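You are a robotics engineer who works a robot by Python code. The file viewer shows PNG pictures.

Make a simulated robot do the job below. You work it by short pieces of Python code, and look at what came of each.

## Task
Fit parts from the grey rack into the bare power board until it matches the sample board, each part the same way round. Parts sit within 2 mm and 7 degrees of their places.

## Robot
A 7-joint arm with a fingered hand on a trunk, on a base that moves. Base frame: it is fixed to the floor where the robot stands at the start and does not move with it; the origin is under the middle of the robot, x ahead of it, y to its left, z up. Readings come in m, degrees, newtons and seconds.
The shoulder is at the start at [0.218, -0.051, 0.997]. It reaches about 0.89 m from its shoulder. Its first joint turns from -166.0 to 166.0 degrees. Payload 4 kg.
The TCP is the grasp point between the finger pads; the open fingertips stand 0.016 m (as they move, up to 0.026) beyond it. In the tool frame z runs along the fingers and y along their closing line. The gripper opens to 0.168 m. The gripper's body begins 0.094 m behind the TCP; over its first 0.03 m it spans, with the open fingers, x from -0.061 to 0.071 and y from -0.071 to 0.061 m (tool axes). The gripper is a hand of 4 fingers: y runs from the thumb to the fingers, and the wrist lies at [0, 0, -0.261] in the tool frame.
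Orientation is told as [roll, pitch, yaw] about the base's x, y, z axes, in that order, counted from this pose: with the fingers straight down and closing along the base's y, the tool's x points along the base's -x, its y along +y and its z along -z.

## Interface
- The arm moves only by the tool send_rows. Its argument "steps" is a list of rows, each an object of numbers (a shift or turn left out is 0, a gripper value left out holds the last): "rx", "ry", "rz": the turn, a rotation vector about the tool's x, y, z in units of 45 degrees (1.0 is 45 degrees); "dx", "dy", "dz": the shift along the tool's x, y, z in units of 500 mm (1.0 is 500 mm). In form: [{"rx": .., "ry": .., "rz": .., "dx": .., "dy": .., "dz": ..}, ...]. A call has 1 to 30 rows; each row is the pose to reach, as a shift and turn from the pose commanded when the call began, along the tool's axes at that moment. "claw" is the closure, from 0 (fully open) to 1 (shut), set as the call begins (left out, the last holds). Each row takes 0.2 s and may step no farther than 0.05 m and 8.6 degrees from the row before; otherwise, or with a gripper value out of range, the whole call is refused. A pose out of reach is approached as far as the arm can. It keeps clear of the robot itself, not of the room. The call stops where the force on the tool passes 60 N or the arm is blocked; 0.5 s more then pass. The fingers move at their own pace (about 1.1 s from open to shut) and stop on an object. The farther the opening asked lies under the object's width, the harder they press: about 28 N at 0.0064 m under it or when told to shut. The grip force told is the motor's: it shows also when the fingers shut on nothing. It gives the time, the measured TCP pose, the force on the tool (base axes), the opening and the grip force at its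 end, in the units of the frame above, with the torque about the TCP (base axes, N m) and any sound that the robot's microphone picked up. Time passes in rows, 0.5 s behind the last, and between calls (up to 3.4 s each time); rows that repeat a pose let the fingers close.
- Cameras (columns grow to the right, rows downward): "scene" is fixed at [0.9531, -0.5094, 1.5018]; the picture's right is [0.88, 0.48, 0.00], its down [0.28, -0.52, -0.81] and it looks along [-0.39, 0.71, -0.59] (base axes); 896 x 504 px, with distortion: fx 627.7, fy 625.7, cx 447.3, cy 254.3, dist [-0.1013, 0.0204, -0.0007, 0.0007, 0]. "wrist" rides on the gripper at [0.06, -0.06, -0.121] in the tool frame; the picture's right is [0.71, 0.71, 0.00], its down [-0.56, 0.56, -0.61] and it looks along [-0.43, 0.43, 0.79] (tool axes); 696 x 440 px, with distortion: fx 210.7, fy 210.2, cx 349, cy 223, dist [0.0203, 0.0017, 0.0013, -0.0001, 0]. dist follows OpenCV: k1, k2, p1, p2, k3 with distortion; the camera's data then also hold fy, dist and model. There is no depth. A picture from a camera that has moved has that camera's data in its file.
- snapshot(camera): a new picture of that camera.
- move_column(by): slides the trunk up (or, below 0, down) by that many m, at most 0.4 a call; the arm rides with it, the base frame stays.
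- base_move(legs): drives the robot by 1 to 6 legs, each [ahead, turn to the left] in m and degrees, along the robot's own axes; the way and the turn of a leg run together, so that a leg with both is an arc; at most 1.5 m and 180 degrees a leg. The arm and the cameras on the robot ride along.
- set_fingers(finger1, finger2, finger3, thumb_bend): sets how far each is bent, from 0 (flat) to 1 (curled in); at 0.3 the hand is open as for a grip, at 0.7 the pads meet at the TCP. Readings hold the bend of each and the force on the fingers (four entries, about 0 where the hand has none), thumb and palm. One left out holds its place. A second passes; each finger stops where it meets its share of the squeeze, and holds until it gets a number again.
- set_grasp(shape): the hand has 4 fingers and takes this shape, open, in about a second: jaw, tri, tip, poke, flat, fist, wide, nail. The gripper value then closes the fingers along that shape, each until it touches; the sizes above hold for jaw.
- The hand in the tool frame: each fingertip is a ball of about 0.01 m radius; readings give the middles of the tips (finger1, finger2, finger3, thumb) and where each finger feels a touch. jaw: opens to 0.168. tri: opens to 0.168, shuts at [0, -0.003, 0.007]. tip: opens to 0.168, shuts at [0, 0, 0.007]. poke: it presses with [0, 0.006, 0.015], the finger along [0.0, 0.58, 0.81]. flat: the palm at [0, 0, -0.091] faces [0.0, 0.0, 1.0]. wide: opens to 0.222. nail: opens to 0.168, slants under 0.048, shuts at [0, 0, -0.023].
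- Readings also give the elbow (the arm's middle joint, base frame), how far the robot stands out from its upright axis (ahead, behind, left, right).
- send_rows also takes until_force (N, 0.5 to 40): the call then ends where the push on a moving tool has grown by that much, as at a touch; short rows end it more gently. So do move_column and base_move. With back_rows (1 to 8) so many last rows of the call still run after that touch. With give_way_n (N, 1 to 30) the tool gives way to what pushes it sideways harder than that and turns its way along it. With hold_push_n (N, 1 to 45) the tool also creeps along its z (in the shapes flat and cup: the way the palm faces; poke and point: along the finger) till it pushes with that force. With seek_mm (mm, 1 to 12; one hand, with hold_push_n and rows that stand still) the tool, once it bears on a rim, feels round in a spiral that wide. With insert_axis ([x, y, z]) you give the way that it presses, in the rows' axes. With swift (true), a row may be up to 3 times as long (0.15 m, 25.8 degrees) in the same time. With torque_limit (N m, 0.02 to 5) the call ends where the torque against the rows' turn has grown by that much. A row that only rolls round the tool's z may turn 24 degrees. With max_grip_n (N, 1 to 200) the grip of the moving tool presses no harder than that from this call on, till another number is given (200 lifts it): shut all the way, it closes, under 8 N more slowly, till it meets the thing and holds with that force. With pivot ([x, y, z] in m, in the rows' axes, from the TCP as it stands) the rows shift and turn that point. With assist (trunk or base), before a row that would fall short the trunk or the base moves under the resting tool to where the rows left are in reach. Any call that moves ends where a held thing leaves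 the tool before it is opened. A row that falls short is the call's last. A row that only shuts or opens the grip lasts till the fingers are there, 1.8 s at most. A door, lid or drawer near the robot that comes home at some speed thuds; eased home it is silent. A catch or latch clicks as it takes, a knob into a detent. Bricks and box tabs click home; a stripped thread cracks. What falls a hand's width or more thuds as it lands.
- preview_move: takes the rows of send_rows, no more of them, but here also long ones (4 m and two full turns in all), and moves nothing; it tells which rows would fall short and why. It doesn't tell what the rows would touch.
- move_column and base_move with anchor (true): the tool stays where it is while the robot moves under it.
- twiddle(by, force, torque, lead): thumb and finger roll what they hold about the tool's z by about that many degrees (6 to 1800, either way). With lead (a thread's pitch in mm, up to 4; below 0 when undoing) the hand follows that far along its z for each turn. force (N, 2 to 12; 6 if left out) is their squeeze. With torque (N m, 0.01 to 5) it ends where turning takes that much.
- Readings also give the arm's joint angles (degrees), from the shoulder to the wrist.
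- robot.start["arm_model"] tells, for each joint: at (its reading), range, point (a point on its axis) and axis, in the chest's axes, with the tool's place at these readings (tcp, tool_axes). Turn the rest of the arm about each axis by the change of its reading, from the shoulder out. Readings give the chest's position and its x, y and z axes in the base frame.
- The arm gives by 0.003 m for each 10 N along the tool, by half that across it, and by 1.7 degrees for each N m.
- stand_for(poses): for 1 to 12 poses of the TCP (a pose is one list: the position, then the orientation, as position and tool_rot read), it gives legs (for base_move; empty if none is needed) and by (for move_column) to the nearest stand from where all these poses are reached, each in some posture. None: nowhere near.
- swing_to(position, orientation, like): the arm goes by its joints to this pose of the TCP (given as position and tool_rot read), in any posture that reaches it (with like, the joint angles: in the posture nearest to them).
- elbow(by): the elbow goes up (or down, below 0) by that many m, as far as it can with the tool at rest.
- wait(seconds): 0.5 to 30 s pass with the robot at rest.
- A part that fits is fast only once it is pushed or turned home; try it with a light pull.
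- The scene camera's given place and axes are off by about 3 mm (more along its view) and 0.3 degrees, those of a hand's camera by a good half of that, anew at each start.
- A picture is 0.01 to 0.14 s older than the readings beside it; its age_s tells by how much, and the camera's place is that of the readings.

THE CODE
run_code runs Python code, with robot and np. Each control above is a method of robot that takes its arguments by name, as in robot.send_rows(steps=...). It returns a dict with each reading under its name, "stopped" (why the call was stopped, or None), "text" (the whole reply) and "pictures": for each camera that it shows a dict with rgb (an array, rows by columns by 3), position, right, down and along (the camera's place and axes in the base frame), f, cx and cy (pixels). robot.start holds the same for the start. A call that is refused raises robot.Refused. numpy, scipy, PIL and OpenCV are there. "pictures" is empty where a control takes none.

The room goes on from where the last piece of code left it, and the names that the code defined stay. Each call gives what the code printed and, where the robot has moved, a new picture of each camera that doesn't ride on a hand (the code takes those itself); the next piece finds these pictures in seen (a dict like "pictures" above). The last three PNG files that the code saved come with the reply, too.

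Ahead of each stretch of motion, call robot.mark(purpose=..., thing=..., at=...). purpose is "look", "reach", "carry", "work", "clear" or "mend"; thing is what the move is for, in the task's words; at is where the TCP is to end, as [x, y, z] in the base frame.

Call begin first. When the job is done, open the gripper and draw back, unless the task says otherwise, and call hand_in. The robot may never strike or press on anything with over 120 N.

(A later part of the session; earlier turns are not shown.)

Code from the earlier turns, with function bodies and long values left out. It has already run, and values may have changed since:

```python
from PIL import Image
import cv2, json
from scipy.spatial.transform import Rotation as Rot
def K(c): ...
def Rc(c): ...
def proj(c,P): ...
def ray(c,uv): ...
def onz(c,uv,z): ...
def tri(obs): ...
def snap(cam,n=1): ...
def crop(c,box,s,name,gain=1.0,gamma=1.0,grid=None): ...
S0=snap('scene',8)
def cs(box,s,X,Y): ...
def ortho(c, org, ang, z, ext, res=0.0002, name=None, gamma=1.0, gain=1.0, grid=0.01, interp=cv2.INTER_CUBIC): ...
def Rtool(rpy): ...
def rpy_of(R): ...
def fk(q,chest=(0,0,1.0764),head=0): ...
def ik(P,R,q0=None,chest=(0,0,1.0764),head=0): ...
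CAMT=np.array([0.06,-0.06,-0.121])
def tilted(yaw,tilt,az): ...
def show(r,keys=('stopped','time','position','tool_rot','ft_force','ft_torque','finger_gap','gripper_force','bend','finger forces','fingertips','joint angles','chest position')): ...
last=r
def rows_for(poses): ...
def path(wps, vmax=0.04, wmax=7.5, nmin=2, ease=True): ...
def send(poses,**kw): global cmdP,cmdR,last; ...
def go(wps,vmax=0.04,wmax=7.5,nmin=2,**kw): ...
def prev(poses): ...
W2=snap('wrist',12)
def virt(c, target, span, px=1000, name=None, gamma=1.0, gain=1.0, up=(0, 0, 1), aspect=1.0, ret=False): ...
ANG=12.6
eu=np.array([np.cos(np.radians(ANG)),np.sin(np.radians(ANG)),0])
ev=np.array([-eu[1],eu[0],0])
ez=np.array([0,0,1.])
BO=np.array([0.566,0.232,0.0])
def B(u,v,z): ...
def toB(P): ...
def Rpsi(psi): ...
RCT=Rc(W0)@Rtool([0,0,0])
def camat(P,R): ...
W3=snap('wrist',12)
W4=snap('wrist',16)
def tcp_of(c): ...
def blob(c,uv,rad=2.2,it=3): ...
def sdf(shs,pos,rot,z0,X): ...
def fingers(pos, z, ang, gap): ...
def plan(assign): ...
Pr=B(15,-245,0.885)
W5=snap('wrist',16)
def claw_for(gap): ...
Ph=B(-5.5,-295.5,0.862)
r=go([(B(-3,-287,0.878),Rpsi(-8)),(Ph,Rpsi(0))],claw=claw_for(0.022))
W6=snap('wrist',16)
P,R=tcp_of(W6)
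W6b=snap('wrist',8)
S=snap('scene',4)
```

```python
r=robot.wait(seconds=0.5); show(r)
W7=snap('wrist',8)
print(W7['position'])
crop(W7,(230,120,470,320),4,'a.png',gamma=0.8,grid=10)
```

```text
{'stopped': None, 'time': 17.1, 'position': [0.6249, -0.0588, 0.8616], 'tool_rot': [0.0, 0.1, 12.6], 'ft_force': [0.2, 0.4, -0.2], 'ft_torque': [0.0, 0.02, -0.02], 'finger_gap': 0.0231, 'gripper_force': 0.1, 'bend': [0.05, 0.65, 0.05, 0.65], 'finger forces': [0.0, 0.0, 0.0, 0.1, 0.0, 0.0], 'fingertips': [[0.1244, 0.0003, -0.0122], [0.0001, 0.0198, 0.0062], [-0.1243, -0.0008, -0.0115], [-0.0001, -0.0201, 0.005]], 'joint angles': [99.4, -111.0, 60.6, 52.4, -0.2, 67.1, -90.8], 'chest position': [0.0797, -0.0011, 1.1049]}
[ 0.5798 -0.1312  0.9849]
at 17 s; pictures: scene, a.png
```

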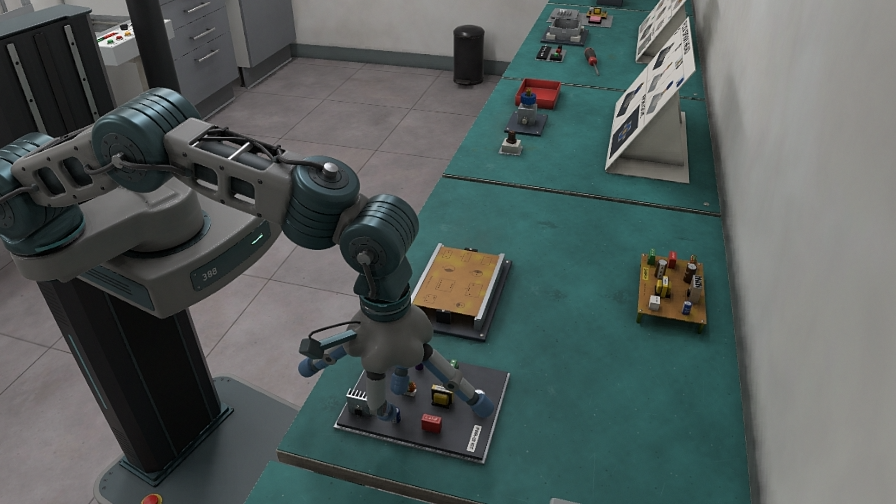

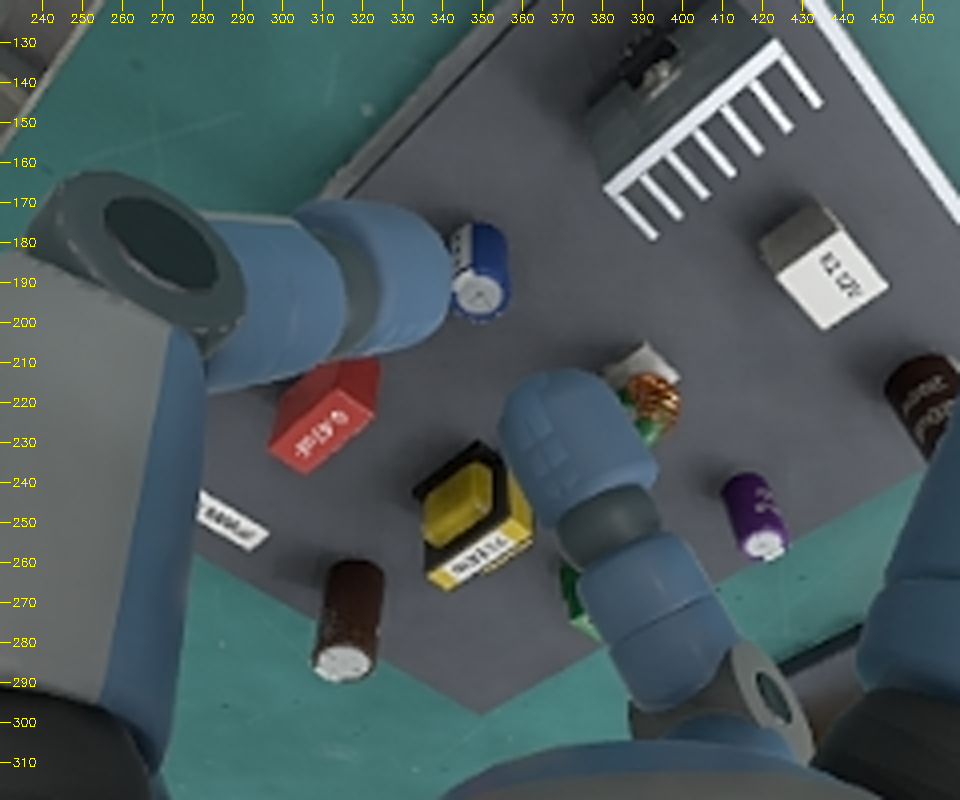

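```python
W7=snap('wrist',24)
crop(W5,(245,40,455,270),6,'a.png',gamma=0.7,grid=10)
crop(W2,(225,0,460,170),6,'b.png',gamma=0.8,grid=10)
```

```text
at 17 s; pictures: a.png, b.png
```

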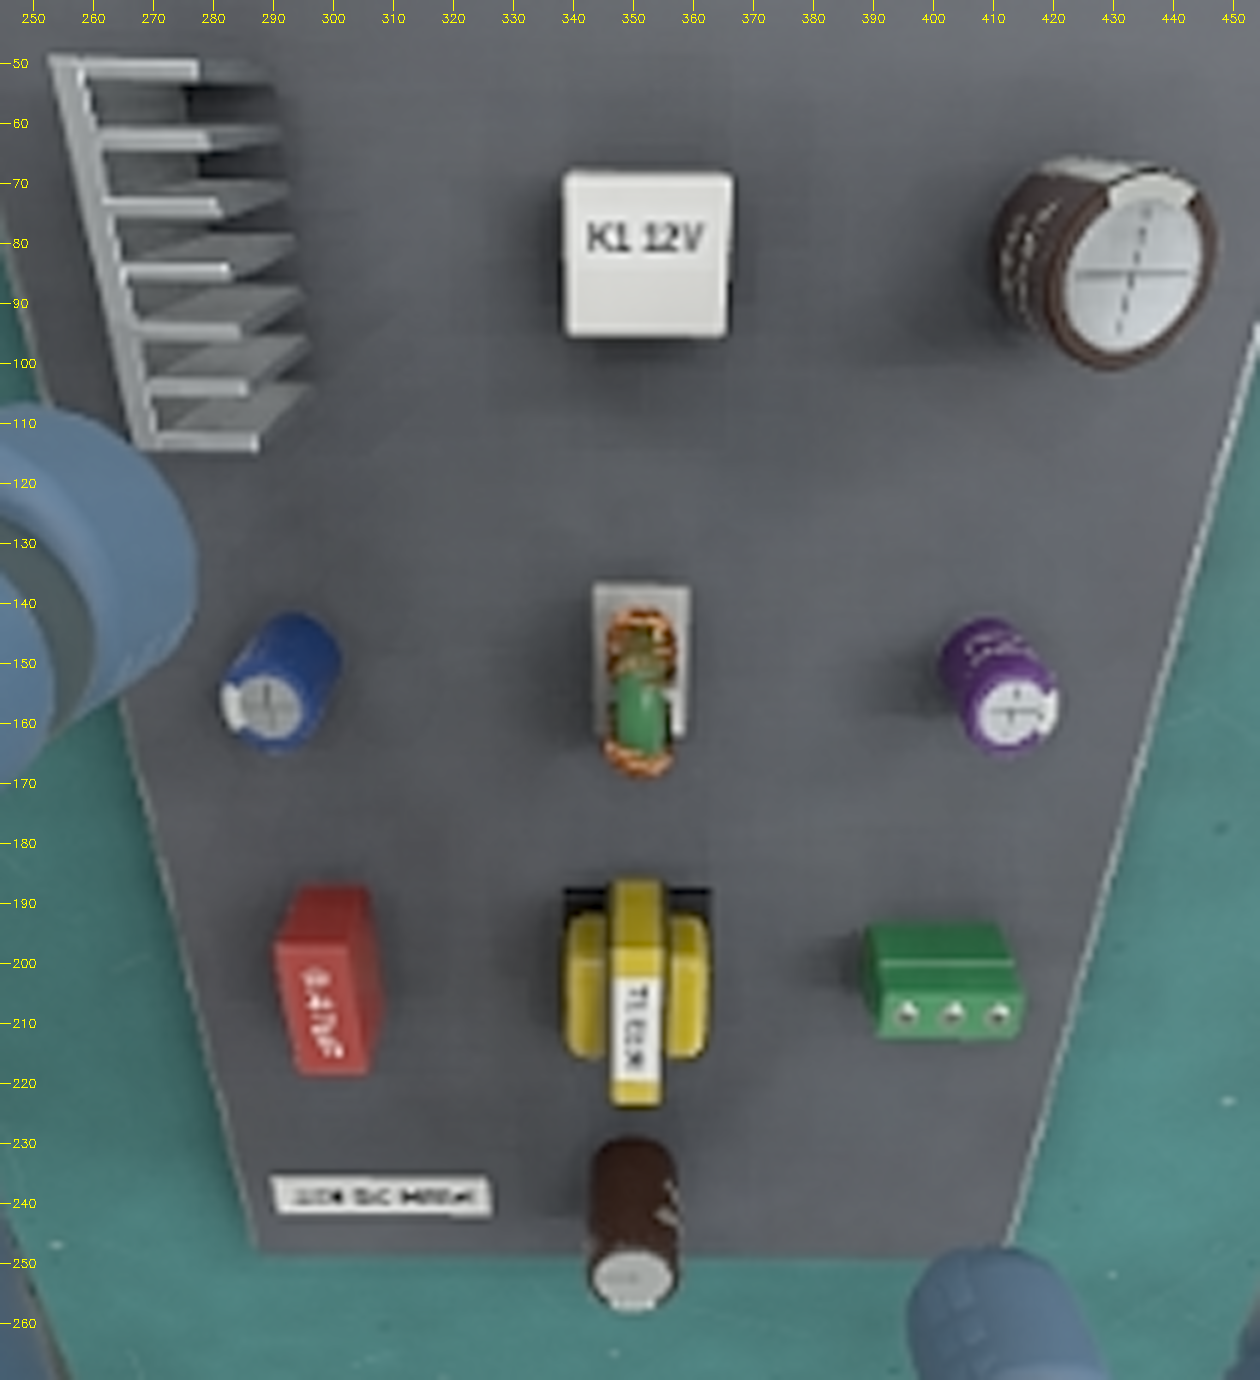

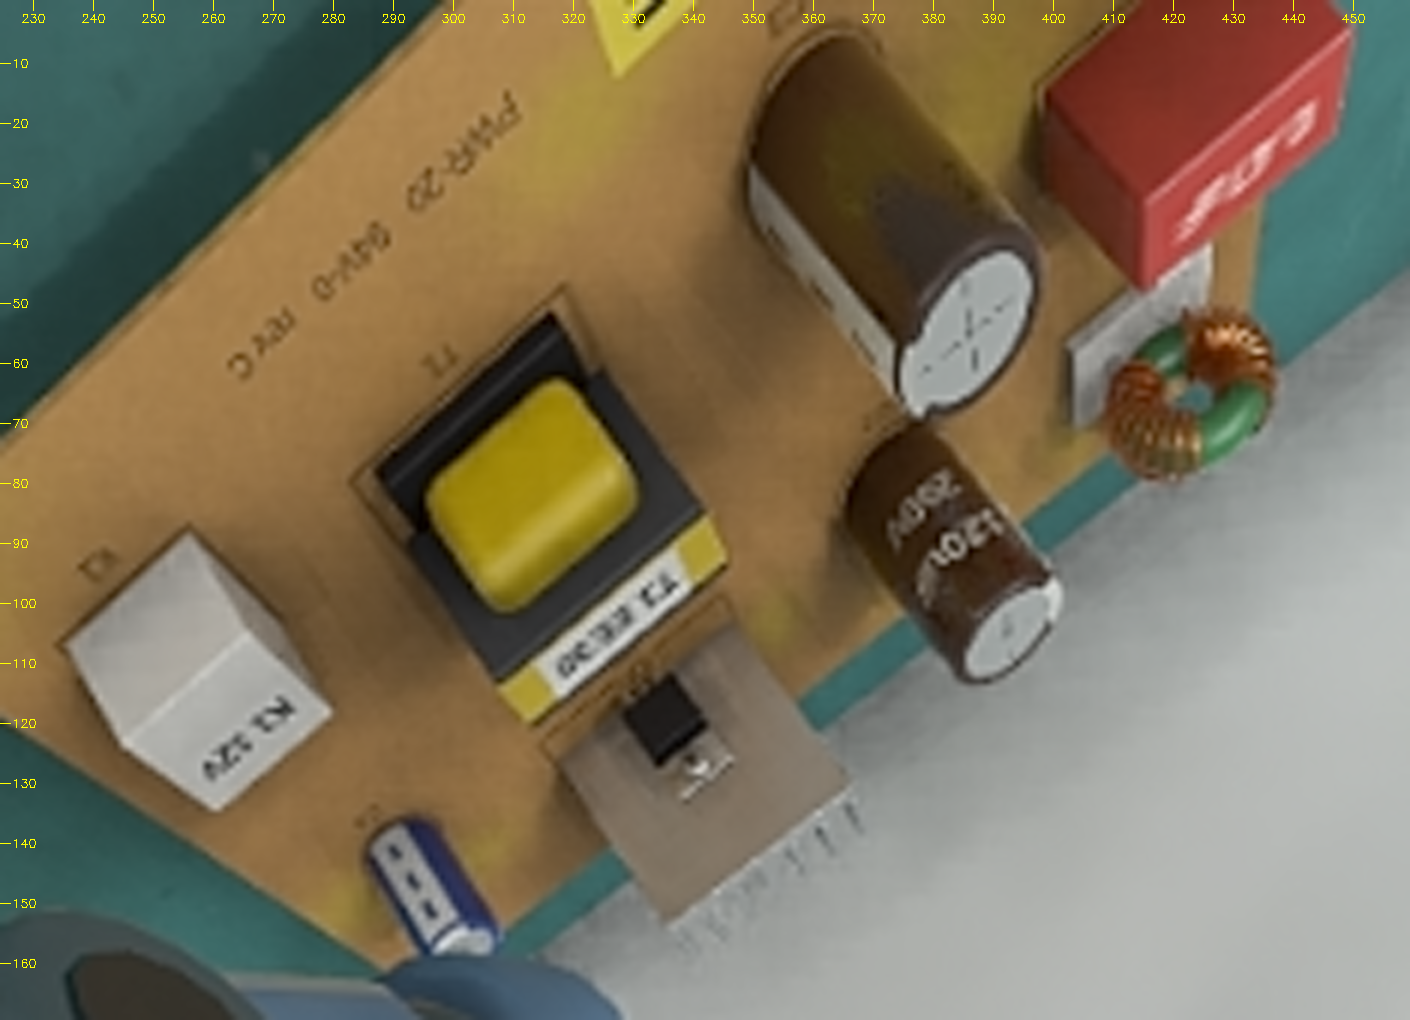

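```python
src=r'''
from scipy.ndimage import map_coordinates, gaussian_filter
MB=np.array([eu,ev,ez])            # base -> B axes
def camB(c):                        # camera pose in the B frame, mm: (pos, R rows=cam axes)
    return MB@(np.array(c['position'])-BO)*1000, Rc(c)@MB.T
def rv(x): return Rot.from_rotvec(np.radians(x)).as_matrix()
def projc(c,X):
    x=X[:,0]/X[:,2];y=X[:,1]/X[:,2]
    k1,k2,p1,p2,k3=c['dist']; r2=x*x+y*y; d=1+k1*r2+k2*r2**2
    return np.stack([(x*d+2*p1*x*y+p2*(r2+2*x*x))*c['f']+c['cx'],(y*d+p1*(r2+2*y*y)+2*p2*x*y)*c['fy']+c['cy']],1)
def seg(a,b,n,m=0.12):
    a=np.array(a,float);b=np.array(b,float);t=np.linspace(m,1-m,n)[:,None]
    return np.c_[a+t*(b-a),np.tile((b-a)/(np.linalg.norm(b-a)+1e-9),(n,1))]
def boxe(u0,u1,v0,v1,z0,z1,nu=6,nv=6,nz=5,bottom=True,top=True):
    o=[]
    for z in ([z0] if bottom else [])+([z1] if top else []):
        o+=[seg((u0,v,z),(u1,v,z),nu) for v in(v0,v1) if nu]+[seg((u,v0,z),(u,v1,z),nv) for u in(u0,u1) if nv]
    if nz: o+=[seg((u,v,z0),(u,v,z1),nz) for u in(u0,u1) for v in(v0,v1)]
    return o
def circ(cu,cv,r,z,n=24,a0=0,a1=360):
    a=np.radians(np.linspace(a0,a1,n,endpoint=False)+(a1-a0)/n/2)
    return np.c_[cu+r*np.cos(a),cv+r*np.sin(a),np.full(n,z),-np.sin(a),np.cos(a),np.zeros(n)]
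def sil(r,z0,z1,C,n=8):
    a=np.arctan2(C[1],C[0]);d=np.arccos(min(1,r/max(np.hypot(C[0],C[1]),1e-6)))
    return [seg((r*np.cos(a+s*d),r*np.sin(a+s*d),z0),(r*np.cos(a+s*d),r*np.sin(a+s*d),z1),n) for s in(1,-1)]
def bx(u0,u1,v0,v1,z0,z1): return ('b',(u0+u1)/2,(v0+v1)/2,(u1-u0)/2,(v1-v0)/2,z0,z1)
def m_box(p,C):
    b=(-p['hu'],p['hu'],-p['hv'],p['hv'],0,p['h']); return boxe(*b,nu=7,nv=10,nz=7),[bx(*b)]
def m_green(p,C):
    a=(p['u0'],p['u1'],-p['hv'],p['hv'],0,p['h1']);b=(p['u2'],p['u3'],-p['hv'],p['hv'],p['h1'],p['h'])
    return boxe(*a,nu=6,nv=10,nz=5,top=False)+boxe(*b,nu=4,nv=10,nz=4,bottom=False),[bx(*a),bx(*b)]
def m_trafo(p,C):
    a=(-p['bu'],p['bu'],-p['bv'],p['bv'],0,p['bh']);b=(-p['cu'],p['cu'],-p['hv'],p['hv'],p['z0'],p['h'])
    return boxe(*a,nu=10,nv=10,nz=0,top=False)+boxe(*b,nu=4,nv=12,nz=9,bottom=False)+[seg((-p['cu'],s*p['hv'],p['z0']),(p['cu'],s*p['hv'],p['z0']),4) for s in(1,-1)],[bx(*a),bx(*b),bx(-12,12,-10.5,10.5,4,21.5)]
def m_sink(p,C):
    a=(p['u0'],p['u1'],-p['hv'],p['hv'],0,p['h']);e=[]
    for z in(0,p['h']): e+=[seg((p['u0'],-p['hv'],z),(p['u0'],-6,z),5),seg((p['u0'],6,z),(p['u0'],p['hv'],z),5)]+[seg((p['u0'],s*p['hv'],z),(p['u1'],s*p['hv'],z),7) for s in(1,-1)]
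    e+=[seg((u,s*p['hv'],0),(u,s*p['hv'],p['h']),12) for u in(p['u0'],p['u1']) for s in(1,-1)]
    for k in range(7):
        v=(k/3-1)*(p['hv']-p['t']/2); e.append(seg((p['u1'],v-.2,p['h']),(p['u1'],v+.2,p['h']),1,0.5))
        if 0<k<6: e+=[seg((p['u0']+4,v+s*p['t']/2,p['h']),(p['u1'],v+s*p['t']/2,p['h']),2,0.3) for s in(1,-1)]
    return e,[bx(*a),bx(p['u0']-4.8,p['u0'],-5.2,5.2,0,19)]
def m_choke(p,C):
    a=(-p['hu'],p['hu'],-p['hv'],p['hv'],0,p['bh'])
    return boxe(*a,nu=8,nv=10,nz=0),[bx(*a),bx(-5,5,-8,8,3,24.5),bx(-5,5,-11.8,11.8,7,20.5)]
def m_cap(p,C):
    r,h=p['r'],p['h'];s=np.radians(p['sa'])
    e=[circ(0,0,r,0,28),circ(0,0,p['r2'],h,20,p['sa']+12,348-p['sa']),circ(0,0,r-0.3,h-0.3,20,p['sa']+8,352-p['sa'])]+sil(r,0,h,C)
    e+=[seg((r*np.cos(s),k*r*np.sin(s),0),(r*np.cos(s),k*r*np.sin(s),h),8) for k in(1,-1)]
    return e,[('c',0,0,r-0.3,0,h-0.3)]
def m_rack(p,C):
    hu,hv=p['hu'],p['hv'];pu,pv,pz=p['pu'],p['pv'],p['pz']
    e=[seg((-hu,-hv,0),(-hu,hv,0),20,.03),seg((hu,-hv,0),(hu,hv,0),20,.03),seg((-hu,-hv,0),(hu,-hv,0),20,.03),seg((-hu,hv,0),(hu,hv,0),20,.03)]
    far=[C[0]>-hu,C[0]<hu,C[1]>-hv,C[1]<hv]
    e+=boxe(p['l0'],p['l1'],p['l2'],p['l3'],0,0.1,nu=4,nv=12,nz=0,bottom=False)
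    return e,[]
'''
exec(src)
DIM=dict(relay=dict(hu=7.75,hv=9.5,h=15.5),red=dict(hu=5.5,hv=13,h=20),green=dict(u0=-6,u1=6,u2=-3,u3=5,hv=11.4,h1=11,h=19),
 trafo=dict(bu=12.5,bv=13,bh=3,cu=4.5,hv=15,z0=3,h=27),sink=dict(u0=-2,u1=13,hv=17,h=34,t=1.5),choke=dict(hu=7,hv=11,bh=2.5),
 big=dict(r=8.7,r2=7,h=31,sa=28),blue=dict(r=6.25,r2=4.8,h=20,sa=28),rack=dict(hu=104,hv=80,pu=107,pv=83,pz=-6,l0=80,l1=91,l2=-74,l3=-29))
MOD=dict(relay=m_box,red=m_box,green=m_green,trafo=m_trafo,sink=m_sink,choke=m_choke,big=m_cap,blue=m_cap,rack=m_rack)
# manual triangulation to seed the sizes
b5=(245,40);b7=(230,120)
for nm,a,b in [('relay -u-v',(563,171),(1048,287)),('relay -u+v',(735,173),(1110,358)),('relay +u+v',(727,337),(1031,411)),('relay +u-v',(566,336),(971,346)),
  ('sink plate -u',(47,54),(975,46)),('sink plate +u',(135,450),(755,236)),('fin -u',(198,62),(1030,128)),('fin +u',(259,452),(815,301)),('red +u+v',(368,1075),(380,591)),('red +u-v',(299,1075),(332,553)),
  ('trafo +u-v',(612,1105),(533,715)),('trafo +u+v',(662,1105),(560,739)),('capB',(633,1277),(428,829)),('purple',(1012,712),(957,683))]:
    P,e=tri([(W5,cs(b5,6,*a)),(W6,cs(b7,5,*b))]); print(nm,(toB(P)*[1,1,1000]).round(1),e)
```

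```text
relay -u-v [ -64.8 -252.8  828.2] [array([0.1, 1.2]), array([ 0.7, -0.5])]
relay -u+v [ -65.  -233.3  827.5] [array([-0. ,  0.5]), array([ 0.3, -0.2])]
relay +u+v [ -49.6 -233.4  827.6] [array([ 0. , -0.4]), array([-0.2,  0.2])]
relay +u-v [ -49.7 -252.9  829.2] [array([-0., -0.]), array([-0.,  0.])]
sink plate -u [ -74.5 -300.9  848.5] [array([0., 0.]), array([ 0., -0.])]
sink plate +u [ -40.5 -301.   848.3] [array([0.1, 0.3]), array([ 0.2, -0.2])]
fin -u [ -74.2 -287.   847.5] [array([0., 0.]), array([ 0., -0.])]
fin +u [ -40.2 -287.3  847.7] [array([0.1, 0.4]), array([ 0.3, -0.3])]
red +u+v [  60.  -290.1  832.3] [array([-0. ,  0.2]), array([ 0.1, -0.2])]
red +u-v [  59.9 -302.   831.6] [array([ 0. , -0.3]), array([-0.2,  0.2])]
trafo +u-v [  62.2 -247.9  836.7] [array([ 0. , -0.4]), array([-0.2,  0.3])]
trafo +u+v [  62.4 -239.4  837.3] [array([-0. ,  0.2]), array([ 0.1, -0.1])]
capB [  98.7 -244.2  843.3] [array([-0.1,  0.4]), array([ 0.3, -0.4])]
purple [  -5.5 -192.1  835.1] [array([-0. ,  0.3]), array([ 0.1, -0.1])]
at 17 s; pictures: none, as the robot has not moved
```

```python
src2=r'''
LAY=dict(green=(-38,64),red=(-2,64),choke=(35,64),c1=(-22,24),c2=(28,24),trafo=(-16,-22),sink=(34,-22),relay=(-30,-64),blue=(22,-66))
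PINS=dict(green=[(0,d) for d in(-7.62,0,7.62)],red=[(0,d) for d in(-11.25,11.25)],choke=[(a,b) for a in(-4.5,4.5) for b in(-5,5)],c1=[(0,-3.75),(0,3.75)],c2=[(0,-3.75),(0,3.75)],
 trafo=[(-10,d) for d in(-10,-5,0,5,10)]+[(10,d) for d in(-5,0,5)],sink=[(-9.2,d) for d in(-2.54,0,2.54)]+[(-4.6,-13),(-4.6,13)],relay=[(-5,-6),(-5,6),(5,6),(5,2)],blue=[(-2.5,0),(2.5,0)])
OUTL=dict(green=(6.65,12),red=(6.5,13.5),choke=(7.5,11.4),trafo=(13.5,15.5),sink=(11,17.5),relay=(8.2,10),c1=(9.5,),c2=(9.5,),blue=(6.8,))
BROT=dict(c1=270,c2=90,blue=180)
TYPE=dict(c1='big',c2='big',capA='big',capB='big',purple='blue')
GRID=dict(capA=(-78,52,180),purple=(-26,52,90),green=(26,52,180),relay=(-78,0,180),choke=(-26,0,90),trafo=(26,0,90),capB=(78,0,0),sink=(-78,-52,90),blue=(-26,-52,270),red=(26,-52,90))
def m_pcb(p,C):
    return [seg((-55,s*85,0),(55,s*85,0),16,.06) for s in(1,-1)]+[seg((s*55,-85,0),(s*55,85,0),20,.04) for s in(1,-1)],[]
def m_silk(p,C):
    e=[]
    for k,(u,v) in LAY.items():
        if k+'_a' not in p: continue
        u=u+p[k+'_u'];v=v+p[k+'_v'];a=p[k+'_a']
        if len(OUTL[k])==2: b=p[k+'_b'];e+=boxe(u-a,u+a,v-b,v+b,0,0,nu=4,nv=6,nz=0,bottom=False)
        else: e.append(circ(u,v,a,0,10,BROT[k]+80,BROT[k]+280))
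    return e,[]
def m_holes(p,C):
    e=[]
    for k,(u,v) in LAY.items():
        for i,(a,b) in enumerate(PINS[k]):
            if k=='sink' and i<3: continue
            e.append(np.array([[u+a+p[k+'_u'],v+b+p[k+'_v'],-0.1,1,0,0]]))
    return e,[]
MOD.update(pcb=m_pcb,silk=m_silk,holes=m_holes)
DIM['pcb']={};DIM['silk']={};DIM['holes']={}
for k in LAY:
    DIM['silk'].update({k+'_u':0.,k+'_v':0.,k+'_a':OUTL[k][0]});DIM['holes'].update({k+'_u':0.,k+'_v':0.})
    if len(OUTL[k])==2: DIM['silk'][k+'_b']=OUTL[k][1]
KIND=dict(silk='ridge',holes='blob')
RCB=RCT.copy()                      # rows: camera axes in the tool frame
def T4(x):
    T=np.eye(4);T[:3,:3]=Rot.from_euler('z',x[5],degrees=True).as_matrix()@rv([x[3],x[4],0]);T[:3,3]=x[:3];return T
def camT(c,mount,d):
    pos,R=camB(c);T=np.eye(4);T[:3,:3]=R.T;T[:3,3]=pos
    if c['f']>400: m=np.eye(4)
    else: m=np.eye(4);m[:3,:3]=rv(RCB@mount[3:]);m[:3,3]=RCB@mount[:3]
    D=np.eye(4);D[:3,:3]=rv(d[3:]);D[:3,3]=d[:3]
    return T@m@D                    # camera -> B
def handspheres(tips):
    X=[];Rr=[]
    for t in np.array(tips)*1000:
        e=np.array([t[0],t[1],0]);rho=np.linalg.norm(e);e/=rho
        b=np.array([46,-108.]);q=np.array([rho,t[2]]);L=np.linalg.norm(q-b);a=(61**2-64**2+L*L)/(2*L);h=np.sqrt(max(61**2-a*a,0));d=(q-b)/L
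        k=b+a*d+h*np.array([d[1],-d[0]])
        for s in np.linspace(0,1,17):
            x=q+s*(k-q);X.append(e*x[0]+ez*x[1]);Rr.append(12.5 if s<.05 else (14 if s<.8 else 19))
            x=k+s*(b-k);X.append(e*x[0]+ez*x[1]);Rr.append(20)
    return np.array(X),np.array(Rr)
def handmask(c):
    X,Rr=handspheres(c['tips']);Xc=(X-CAMT*1000)@RCB.T
    U,V=np.meshgrid(np.arange(696),np.arange(440));D=np.stack([(U-c['cx'])/c['f'],(V-c['cy'])/c['fy'],np.ones_like(U)],-1);D/=1+0.0203*(D[...,:2]**2).sum(-1,keepdims=True)*np.array([1,1,0]);D/=np.linalg.norm(D,axis=-1,keepdims=True)
    dep=np.full(U.shape,1e4)
    for x,r in zip(Xc,Rr):
        t=D@x;m=((x@x-t*t)<r*r)&(t>0);dep[m]=np.minimum(dep[m],t[m])
    dep[300:]=1
    return dep
def prep(c,tips):
    c['tips']=tips;c['dep']=handmask(c) if c['f']<400 else np.full(c['rgb'].shape[:2],1e4)
    c['im']=[np.ascontiguousarray(255*(c['rgb'][...,i]/255)**0.8) for i in range(3)]
    from scipy.ndimage import spline_filter
    c['sp']=[spline_filter(a,3) for a in c['im']];return c
def samp(c,xy): return np.stack([map_coordinates(a,[xy[...,1],xy[...,0]],order=3,prefilter=False,mode='nearest') for a in c['sp']],-1)
class Scene:
    def __init__(s): s.x={};s.sig={};s.x0={};s.objs={};s.cams={};s.obs=[]
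    def add(s,k,val,sig,x0=None): s.x[k]=np.array(val,float).copy();s.x0[k]=s.x[k].copy() if x0 is None else np.array(x0,float);s.sig[k]=np.broadcast_to(np.array(sig,float),s.x[k].shape).copy()
    def dims(s,t): return dict(zip(DIM[t],s.x['d_'+t])) if 'd_'+t in s.x else DIM[t]
    def pose(s,o):
        t,par,key=s.objs[o];T=T4(s.x[key]) if key else np.eye(4)
        if par is None: return T
        if par.startswith('cam:'):
            M=np.eye(4);M[:3,:3]=RCB;M[:3,3]=-RCB@CAMT*1000;F=np.diag([-1,1,-1,1.]);return s.cam(par[4:])@M@F@T
        return s.pose(par)@T
    def deps(s,o):
        t,par,key=s.objs[o];return ({key} if key else set())|(set() if par is None or par.startswith('cam:') else s.deps(par))
    def cam(s,n): return camT(s.cams[n][0],s.x['mount'],s.x['c_'+n])
    def geo(s,n,o):
        T=np.linalg.inv(s.cam(n))@s.pose(o);C=np.linalg.inv(T)[:3,3];t=s.objs[o][0]
        e,sol=MOD[t](s.dims(t),C);return np.vstack(e),T,sol
    def detect(s,rng=2.0,names=None,thr=5,margin=1.0):
        s.obs=[o for o in s.obs if names is not None and o['n'] not in names]
        for n,(c,objs) in s.cams.items():
            if names is not None and n not in names: continue
            G={o:s.geo(n,o) for o in objs}
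            for o,(E,T,_) in G.items():
                kind=KIND.get(s.objs[o][0],'edge')
                X=E[:,:3]@T[:3,:3].T+T[:3,3];uv=projc(c,X);tg=projc(c,X+E[:,3:]@T[:3,:3].T*0.1)-uv;tl=np.linalg.norm(tg,axis=1);tg/=tl[:,None]+1e-9;nr=np.c_[-tg[:,1],tg[:,0]]
                H,W=c['dep'].shape;ok=(X[:,2]>20)&(uv[:,0]>5)&(uv[:,0]<W-6)&(uv[:,1]>5)&(uv[:,1]<H-6)&(tl>0.03*c['f']/np.abs(X[:,2]))
                L=np.linalg.norm(X,axis=1);ui=np.clip(np.round(uv).astype(int),0,[W-1,H-1]);ok&=c['dep'][ui[:,1],ui[:,0]]>L+4
                if 'mask' in c: ok&=~c['mask'][ui[:,1],ui[:,0]]
                ts=np.r_[1.0,2,3,np.arange(4.5,70,1.5)];Q=(X[:,None]*(1-ts[None,:,None]/L[:,None,None])).reshape(-1,3)
                for o2,(_,T2,sol) in G.items():
                    if sol:
                        d=sdf(sol,(0,0),0,0,(Q-T2[:3,3])@T2[:3,:3]).reshape(len(X),-1).min(1);ok&=d>(-0.03 if o2==o else margin)
                if o in c.get('skip',{}): ok&=~c['skip'][o](E)
                idx=np.where(ok)[0]
                if not len(idx): continue
                if kind=='blob':
                    I=[];q=[];N=[];w=[]
                    for i in idx:
                        b,st=blob(c,uv[i],rad=float(np.clip(1.25*c['f']/X[i,2]+0.4,1.5,2.6)))
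                        if b is not None and st>0.22 and np.linalg.norm(b-uv[i])<rng+.5: I+=[i,i];q+=[b,b];N+=[(1,0),(0,1)];w+=[1/0.1]*2
                    if I: s.obs.append(dict(n=n,o=o,i=np.array(I),q=np.array(q),nr=np.array(N,float),w=np.array(w)))
                    continue
                st=np.arange(-rng-1.5,rng+1.51,0.125)
                xy=uv[idx,None,None]+st[None,:,None,None]*nr[idx,None,None]+np.array([-.9,0,.9])[None,None,:,None]*tg[idx,None,None]
                pr=samp(c,xy).mean(2)
                if kind=='edge': g=np.linalg.norm(pr[:,8:]-pr[:,:-8],axis=-1);sc=st[4:-4]
                else: a=pr[...,0];g=np.minimum(a[:,20:],a[:,:-20])*.3+(a[:,20:]+a[:,:-20])*.35-a[:,10:-10];sc=st[10:-10]
                pk=np.zeros_like(g,bool);pk[:,1:-1]=(g[:,1:-1]>g[:,:-2])&(g[:,1:-1]>=g[:,2:])
                score=np.where(pk&(np.abs(sc)<=rng),np.sqrt(np.clip(g,0,None))*np.exp(-(sc/(0.8*rng))**2/2),0);j=np.clip(score.argmax(1),1,len(sc)-2);ar=np.arange(len(idx))
                a,b,d=g[ar,j-1],g[ar,j],g[ar,j+1];off=sc[j]+0.125*0.5*(a-d)/(a-2*b+d-1e-9)
                good=(score.max(1)>0)&(b>thr)
                if good.any(): s.obs.append(dict(n=n,o=o,i=idx[good],q=(uv[idx]+off[:,None]*nr[idx])[good],nr=nr[idx][good],w=1/np.hypot(0.2,2.0/b[good])))
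    def res(s,ob):
        E,T,_=s.geo(ob['n'],ob['o']);uv=projc(s.cams[ob['n']][0],E[ob['i'],:3]@T[:3,:3].T+T[:3,3])
        return ((uv-ob['q'])*ob['nr']).sum(1)
    def solve(s,free=None,iters=3,k=1.5):
        free=[f for f in (free or s.x) if s.x[f].size];ix={};n=0
        for f in free: ix[f]=np.arange(n,n+s.x[f].size);n+=s.x[f].size
        for it in range(iters):
            A=np.zeros((n,n));b=np.zeros(n)
            for f in free: A[ix[f],ix[f]]+=1/s.sig[f]**2;b[ix[f]]+=(s.x[f]-s.x0[f])/s.sig[f]**2
            for ob in s.obs:
                ks=[f for f in {'mount','c_'+ob['n'],'d_'+s.objs[ob['o']][0]}|s.deps(ob['o']) if f in ix]
                if not ks: continue
                r=s.res(ob);w=ob['w']/np.sqrt(1+(r*ob['w']/k)**2);J=[];I=[]
                for f in ks:
                    for j in range(s.x[f].size):
                        if s.sig[f][j]<1e-4: continue
                        s.x[f][j]+=1e-3;J.append((s.res(ob)-r)/1e-3);s.x[f][j]-=1e-3;I.append(ix[f][j])
                if not J: continue
                J=np.array(J).T*w[:,None];A[np.ix_(I,I)]+=J.T@J;b[I]+=J.T@(r*w)
            dx=np.linalg.solve(A,-b)
            for f in free: s.x[f]+=dx[ix[f]]
        Cv=np.linalg.inv(A);s.sd={f:np.sqrt(np.diag(Cv)[ix[f]]) for f in free}
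    def draw(s,n,box,z,name,gamma=0.7,objs=None):
        c=s.cams[n][0];a=crop(c,box,z,None,gamma=gamma,grid=10)
        for ob in s.obs:
            if ob['n']!=n: continue
            E,T,_=s.geo(n,ob['o']);uv=projc(c,E[ob['i'],:3]@T[:3,:3].T+T[:3,3]);r=s.res(ob)
            for p,nr,rr in zip(uv,ob['nr'],r):
                P=(p-box[:2]+.5)*z-.5;t=np.array([-nr[1],nr[0]])*z*.4;col=(0,255,0) if abs(rr)<.4 else (255,0,255)
                cv2.line(a,tuple(np.round((P-t)*16).astype(int).tolist()),tuple(np.round((P+t)*16).astype(int).tolist()),col,1,cv2.LINE_AA,4)
        if name: Image.fromarray(a).save(name)
        return a
'''
exec(src2)
DIM['sink'].update(u0=-5,u1=9,h=35);DIM['red'].update(hu=5.8,h=19.5);DIM['trafo'].update(hv=15.2,h=24.5);DIM['blue'].update(h=22)
T42=[[0.1244,0,-0.0128],[0,0.0307,0.0064],[-0.1241,0,-0.0128],[0,-0.0309,0.0072]];T124=[[0.1244,0,-0.0128],[0,0.072,0.0065],[-0.1241,0,-0.0128],[0,-0.0715,0.0073]]
prep(W2,T42);prep(W3,T42);prep(W4,T124);prep(W5,T124);prep(W7,r['fingertips']);prep(S0,None)
np.set_printoptions(precision=2,suppress=True,linewidth=170)
G=Scene()
G.add('mount',np.zeros(6),[1.5]*3+[.2]*3)
for t in DIM: G.add('d_'+t,list(DIM[t].values()),0.15 if t=='holes' else 1.5)
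E0=1e-5
G.add('p_rack',[21,-244,812.5,0,0,-0.25],[5,5,5,E0,E0,1]);G.objs['rack']=('rack',None,'p_rack')
for k,(u,v_,a) in GRID.items(): G.add('r_'+k,[u,v_,0,0,0,a],[.3,.3,E0,E0,E0,.7]);G.objs['r_'+k]=(TYPE.get(k,k),'rack','r_'+k)
G.add('p_board',[1.7,5,834,0,0,-0.27],[5,5,5,E0,E0,1]);G.objs['board']=('pcb',None,'p_board');G.objs['silk']=('silk','board',None);G.objs['holes']=('holes','board',None)
RP=['rack']+['r_'+k for k in GRID]
for n,c,o in [('W4',W4,['board','silk','holes']),('W5',W5,RP+['silk','holes']),('W7',W7,RP)]:
    G.cams[n]=(c,o);G.add('c_'+n,np.zeros(6),[.7]*3+[.1]*3)
G.detect(3.0)
G.draw('W5',(245,20,480,270),5,'a.png');G.draw('W7',(270,70,490,300),5,'b.png')
m=W7['rgb'].copy();m[W7['dep']<1e3]*=0.5;Image.fromarray(m.astype(np.uint8)).save('c.png')
```

```text
at 17 s; pictures: a.png, b.png, c.png
```

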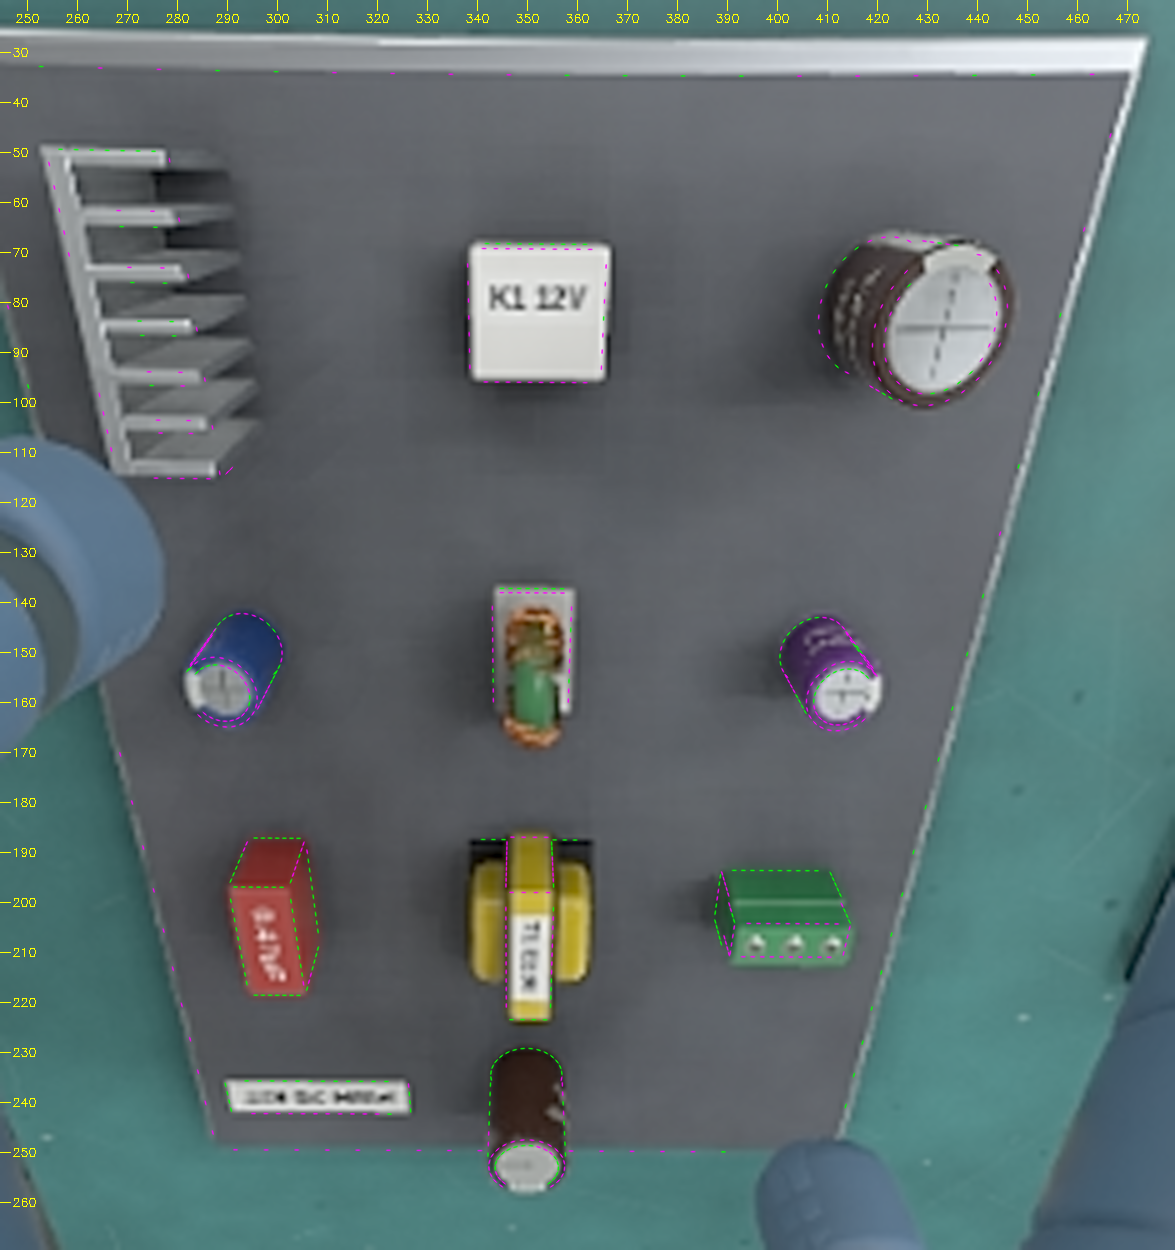

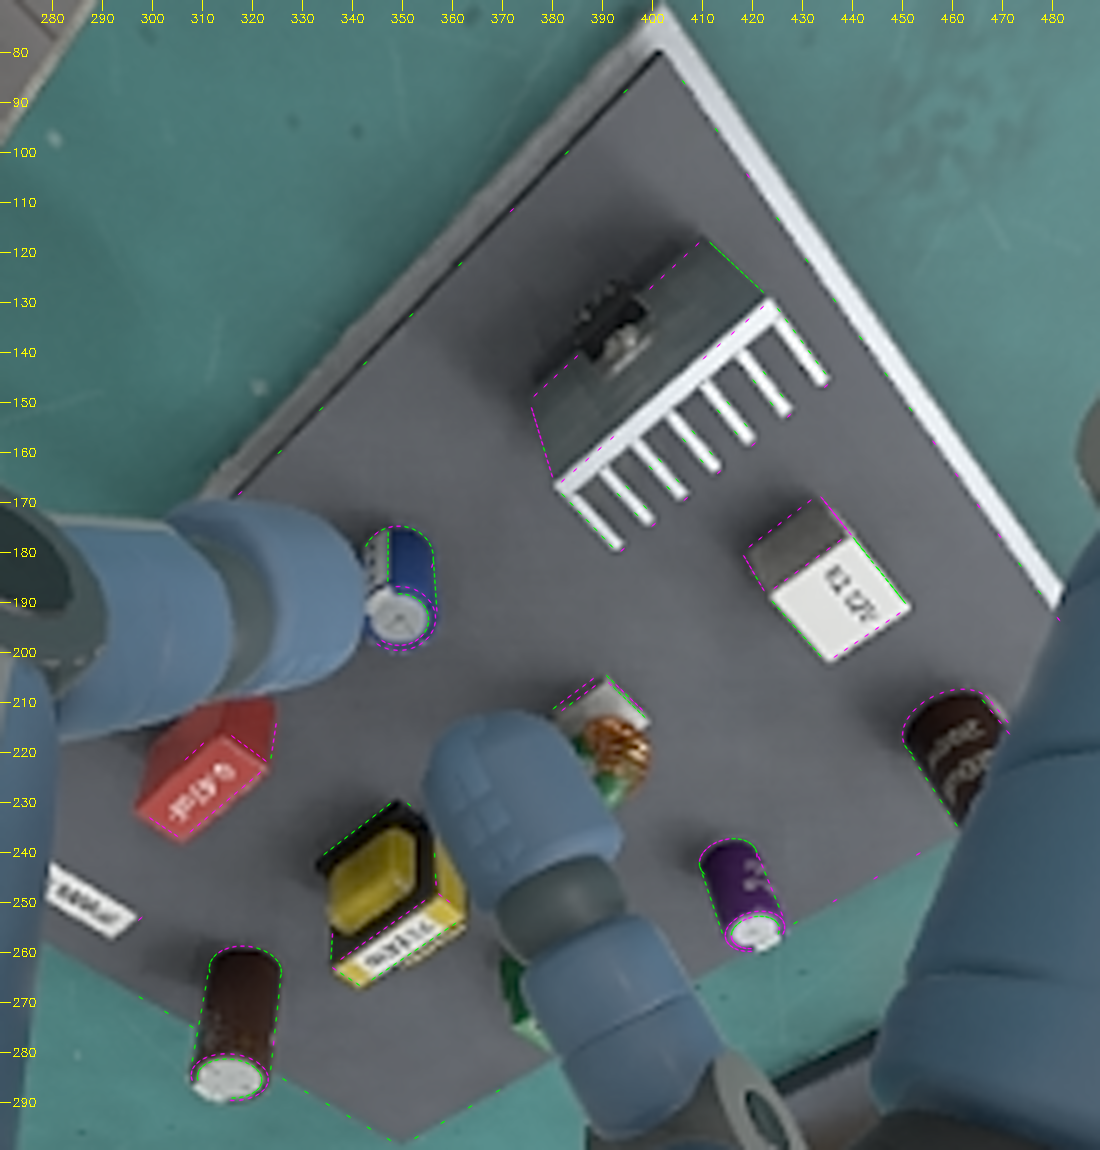

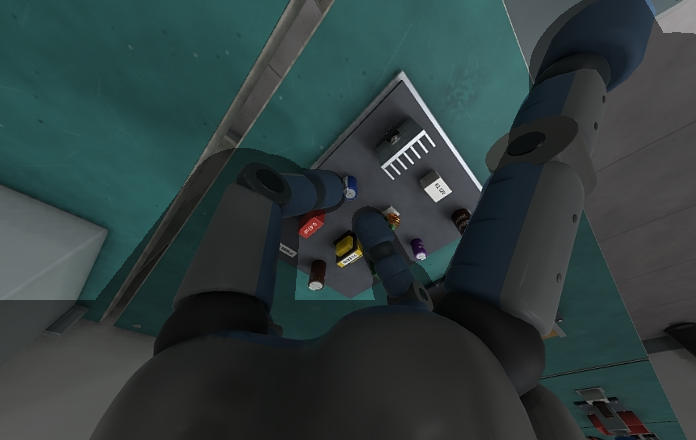

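```python
import time
G.x['d_green'][2]=G.x0['d_green'][2]=-4.2
SC=toB([0.894,0.397,0.83]); print(SC)
G.add('p_samp',[SC[0]+2,SC[1]+2,829.7,0,0,0],[5,5,5,E0,E0,2]);G.objs['samp']=('pcb',None,'p_samp');G.objs['ssilk']=('silk','samp',None)
for k,(u,v_) in LAY.items(): G.add('s_'+k,[u,v_,0,0,0,BROT.get(k,0)],[.1,.1,E0,E0,E0,.2]);G.objs['s_'+k]=(TYPE.get(k,k),'samp','s_'+k)
SP=['samp']+['s_'+k for k in LAY]
for n,c in [('W2',W2),('W3',W3)]:
    G.cams[n]=(c,SP);G.add('c_'+n,np.zeros(6),[.7]*3+[.1]*3)
t0=time.time()
for rng in (3.5,2.5):
    G.detect(rng,names=['W2','W3']); keep=G.obs; G.obs=[o for o in keep if o['n'] in('W2','W3')]; G.solve(['p_samp','c_W2','c_W3'],k=4); G.obs=keep
for rng in (2,1.5,1.2):
    G.detect(rng); G.solve(iters=2,k=2)
print(time.time()-t0)
def report(G,pref=('mount','p_','c_','r_','d_')):
    for k in G.x:
        if k.startswith(pref) and G.x[k].size:
            print(k,{a:round(float(b),2) for a,b in zip(DIM[k[2:]],G.x[k])} if k.startswith('d_') else G.x[k], G.sd.get(k) if k.startswith(('mount','p_')) else '')
report(G)
G.draw('W5',(245,20,480,270),5,'a.png');G.draw('W2',(190,0,460,170),5,'b.png');G.draw('W3',(240,0,480,200),5,'c.png')
```

```text
[356.09  89.48   0.83]
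6.7856059074401855
mount [ 0.19 -0.01  0.41 -0.02 -0.26 -0.01] [0.94 0.94 1.31 0.05 0.06 0.11]
d_relay {'hu': 7.68, 'hv': 9.44, 'h': 14.84} 
d_red {'hu': 5.83, 'hv': 12.76, 'h': 20.25} 
d_green {'u0': -7.03, 'u1': 5.71, 'u2': -4.26, 'u3': 4.69, 'hv': 11.21, 'h1': 11.0, 'h': 20.66} 
d_trafo {'bu': 12.9, 'bv': 12.77, 'bh': 3.0, 'cu': 3.78, 'hv': 15.09, 'z0': 2.23, 'h': 24.6} 
d_sink {'u0': -6.14, 'u1': 7.82, 'hv': 16.87, 'h': 34.35, 't': 1.49} 
d_choke {'hu': 6.94, 'hv': 11.1, 'bh': 1.73} 
d_big {'r': 8.61, 'r2': 6.94, 'h': 30.52, 'sa': 25.68} 
d_blue {'r': 6.35, 'r2': 4.45, 'h': 20.34, 'sa': 29.57} 
d_rack {'hu': 103.52, 'hv': 79.74, 'pu': 107.0, 'pv': 83.0, 'pz': -6.0, 'l0': 80.66, 'l1': 90.5, 'l2': -73.85, 'l3': -29.58} 
d_silk {'green_u': 0.48, 'green_v': -0.03, 'green_a': 6.54, 'green_b': 11.83, 'red_u': 0.17, 'red_v': -0.05, 'red_a': 6.36, 'red_b': 13.31, 'choke_u': -0.1, 'choke_v': 0.0, 'choke_a': 7.31, 'choke_b': 11.27, 'c1_u': 0.33, 'c1_v': 0.13, 'c1_a': 9.31, 'c2_u': -0.05, 'c2_v': -0.01, 'c2_a': 9.2, 'trafo_u': 0.21, 'trafo_v': 0.08, 'trafo_a': 13.29, 'trafo_b': 15.4, 'sink_u': -0.04, 'sink_v': 0.14, 'sink_a': 10.78, 'sink_b': 17.38, 'relay_u': 0.38, 'relay_v': 0.07, 'relay_a': 8.05, 'relay_b': 9.97, 'blue_u': 0.07, 'blue_v': 0.25, 'blue_a': 6.68} 
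d_holes {'green_u': 0.38, 'green_v': 0.0, 'red_u': 0.13, 'red_v': -0.04, 'choke_u': -0.08, 'choke_v': -0.05, 'c1_u': 0.18, 'c1_v': 0.14, 'c2_u': 0.04, 'c2_v': 0.19, 'trafo_u': 0.25, 'trafo_v': 0.19, 'sink_u': 0.19, 'sink_v': 0.2, 'relay_u': 0.27, 'relay_v': 0.05, 'blue_u': 0.04, 'blue_v': 0.2} 
p_rack [  20.97 -243.93  813.48    0.      0.     -0.23] [1.01 0.99 1.39 0.   0.   0.13]
r_capA [-77.58  52.11   0.     0.     0.   179.54] 
r_purple [-25.7   52.07   0.     0.     0.    89.91] 
r_green [ 25.77  51.84   0.     0.     0.   179.78] 
r_relay [-77.73   0.19   0.     0.     0.   180.16] 
r_choke [-25.67   0.21   0.     0.     0.    89.21] 
r_trafo [26.08  0.09  0.    0.    0.   89.93] 
r_capB [78.06 -0.01  0.    0.    0.    0.01] 
r_sink [-77.69 -51.56   0.     0.     0.    89.93] 
r_blue [-25.72 -51.81   0.     0.     0.   269.92] 
r_red [ 26.01 -51.85   0.     0.     0.    89.67] 
p_board [  0.94   3.92 833.95   0.     0.    -0.22] [1.17 1.18 1.46 0.   0.   0.15]
c_W4 [ 0.03 -0.   -0.    0.04 -0.16 -0.13] 
c_W5 [ 0.02  0.44 -0.35  0.01  0.07  0.03] 
c_W7 [ 0.07 -0.43  0.38 -0.1   0.05  0.06] 
p_samp [361.16  90.91 828.86   0.     0.    -0.25] [1.2  1.11 1.25 0.   0.   0.14]
c_W2 [ 0.71 -0.12  0.71 -0.02  0.01 -0.1 ] 
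c_W3 [-0.81  0.04 -0.69  0.02  0.    0.12]
at 17 s; pictures: a.png, b.png, c.png
```

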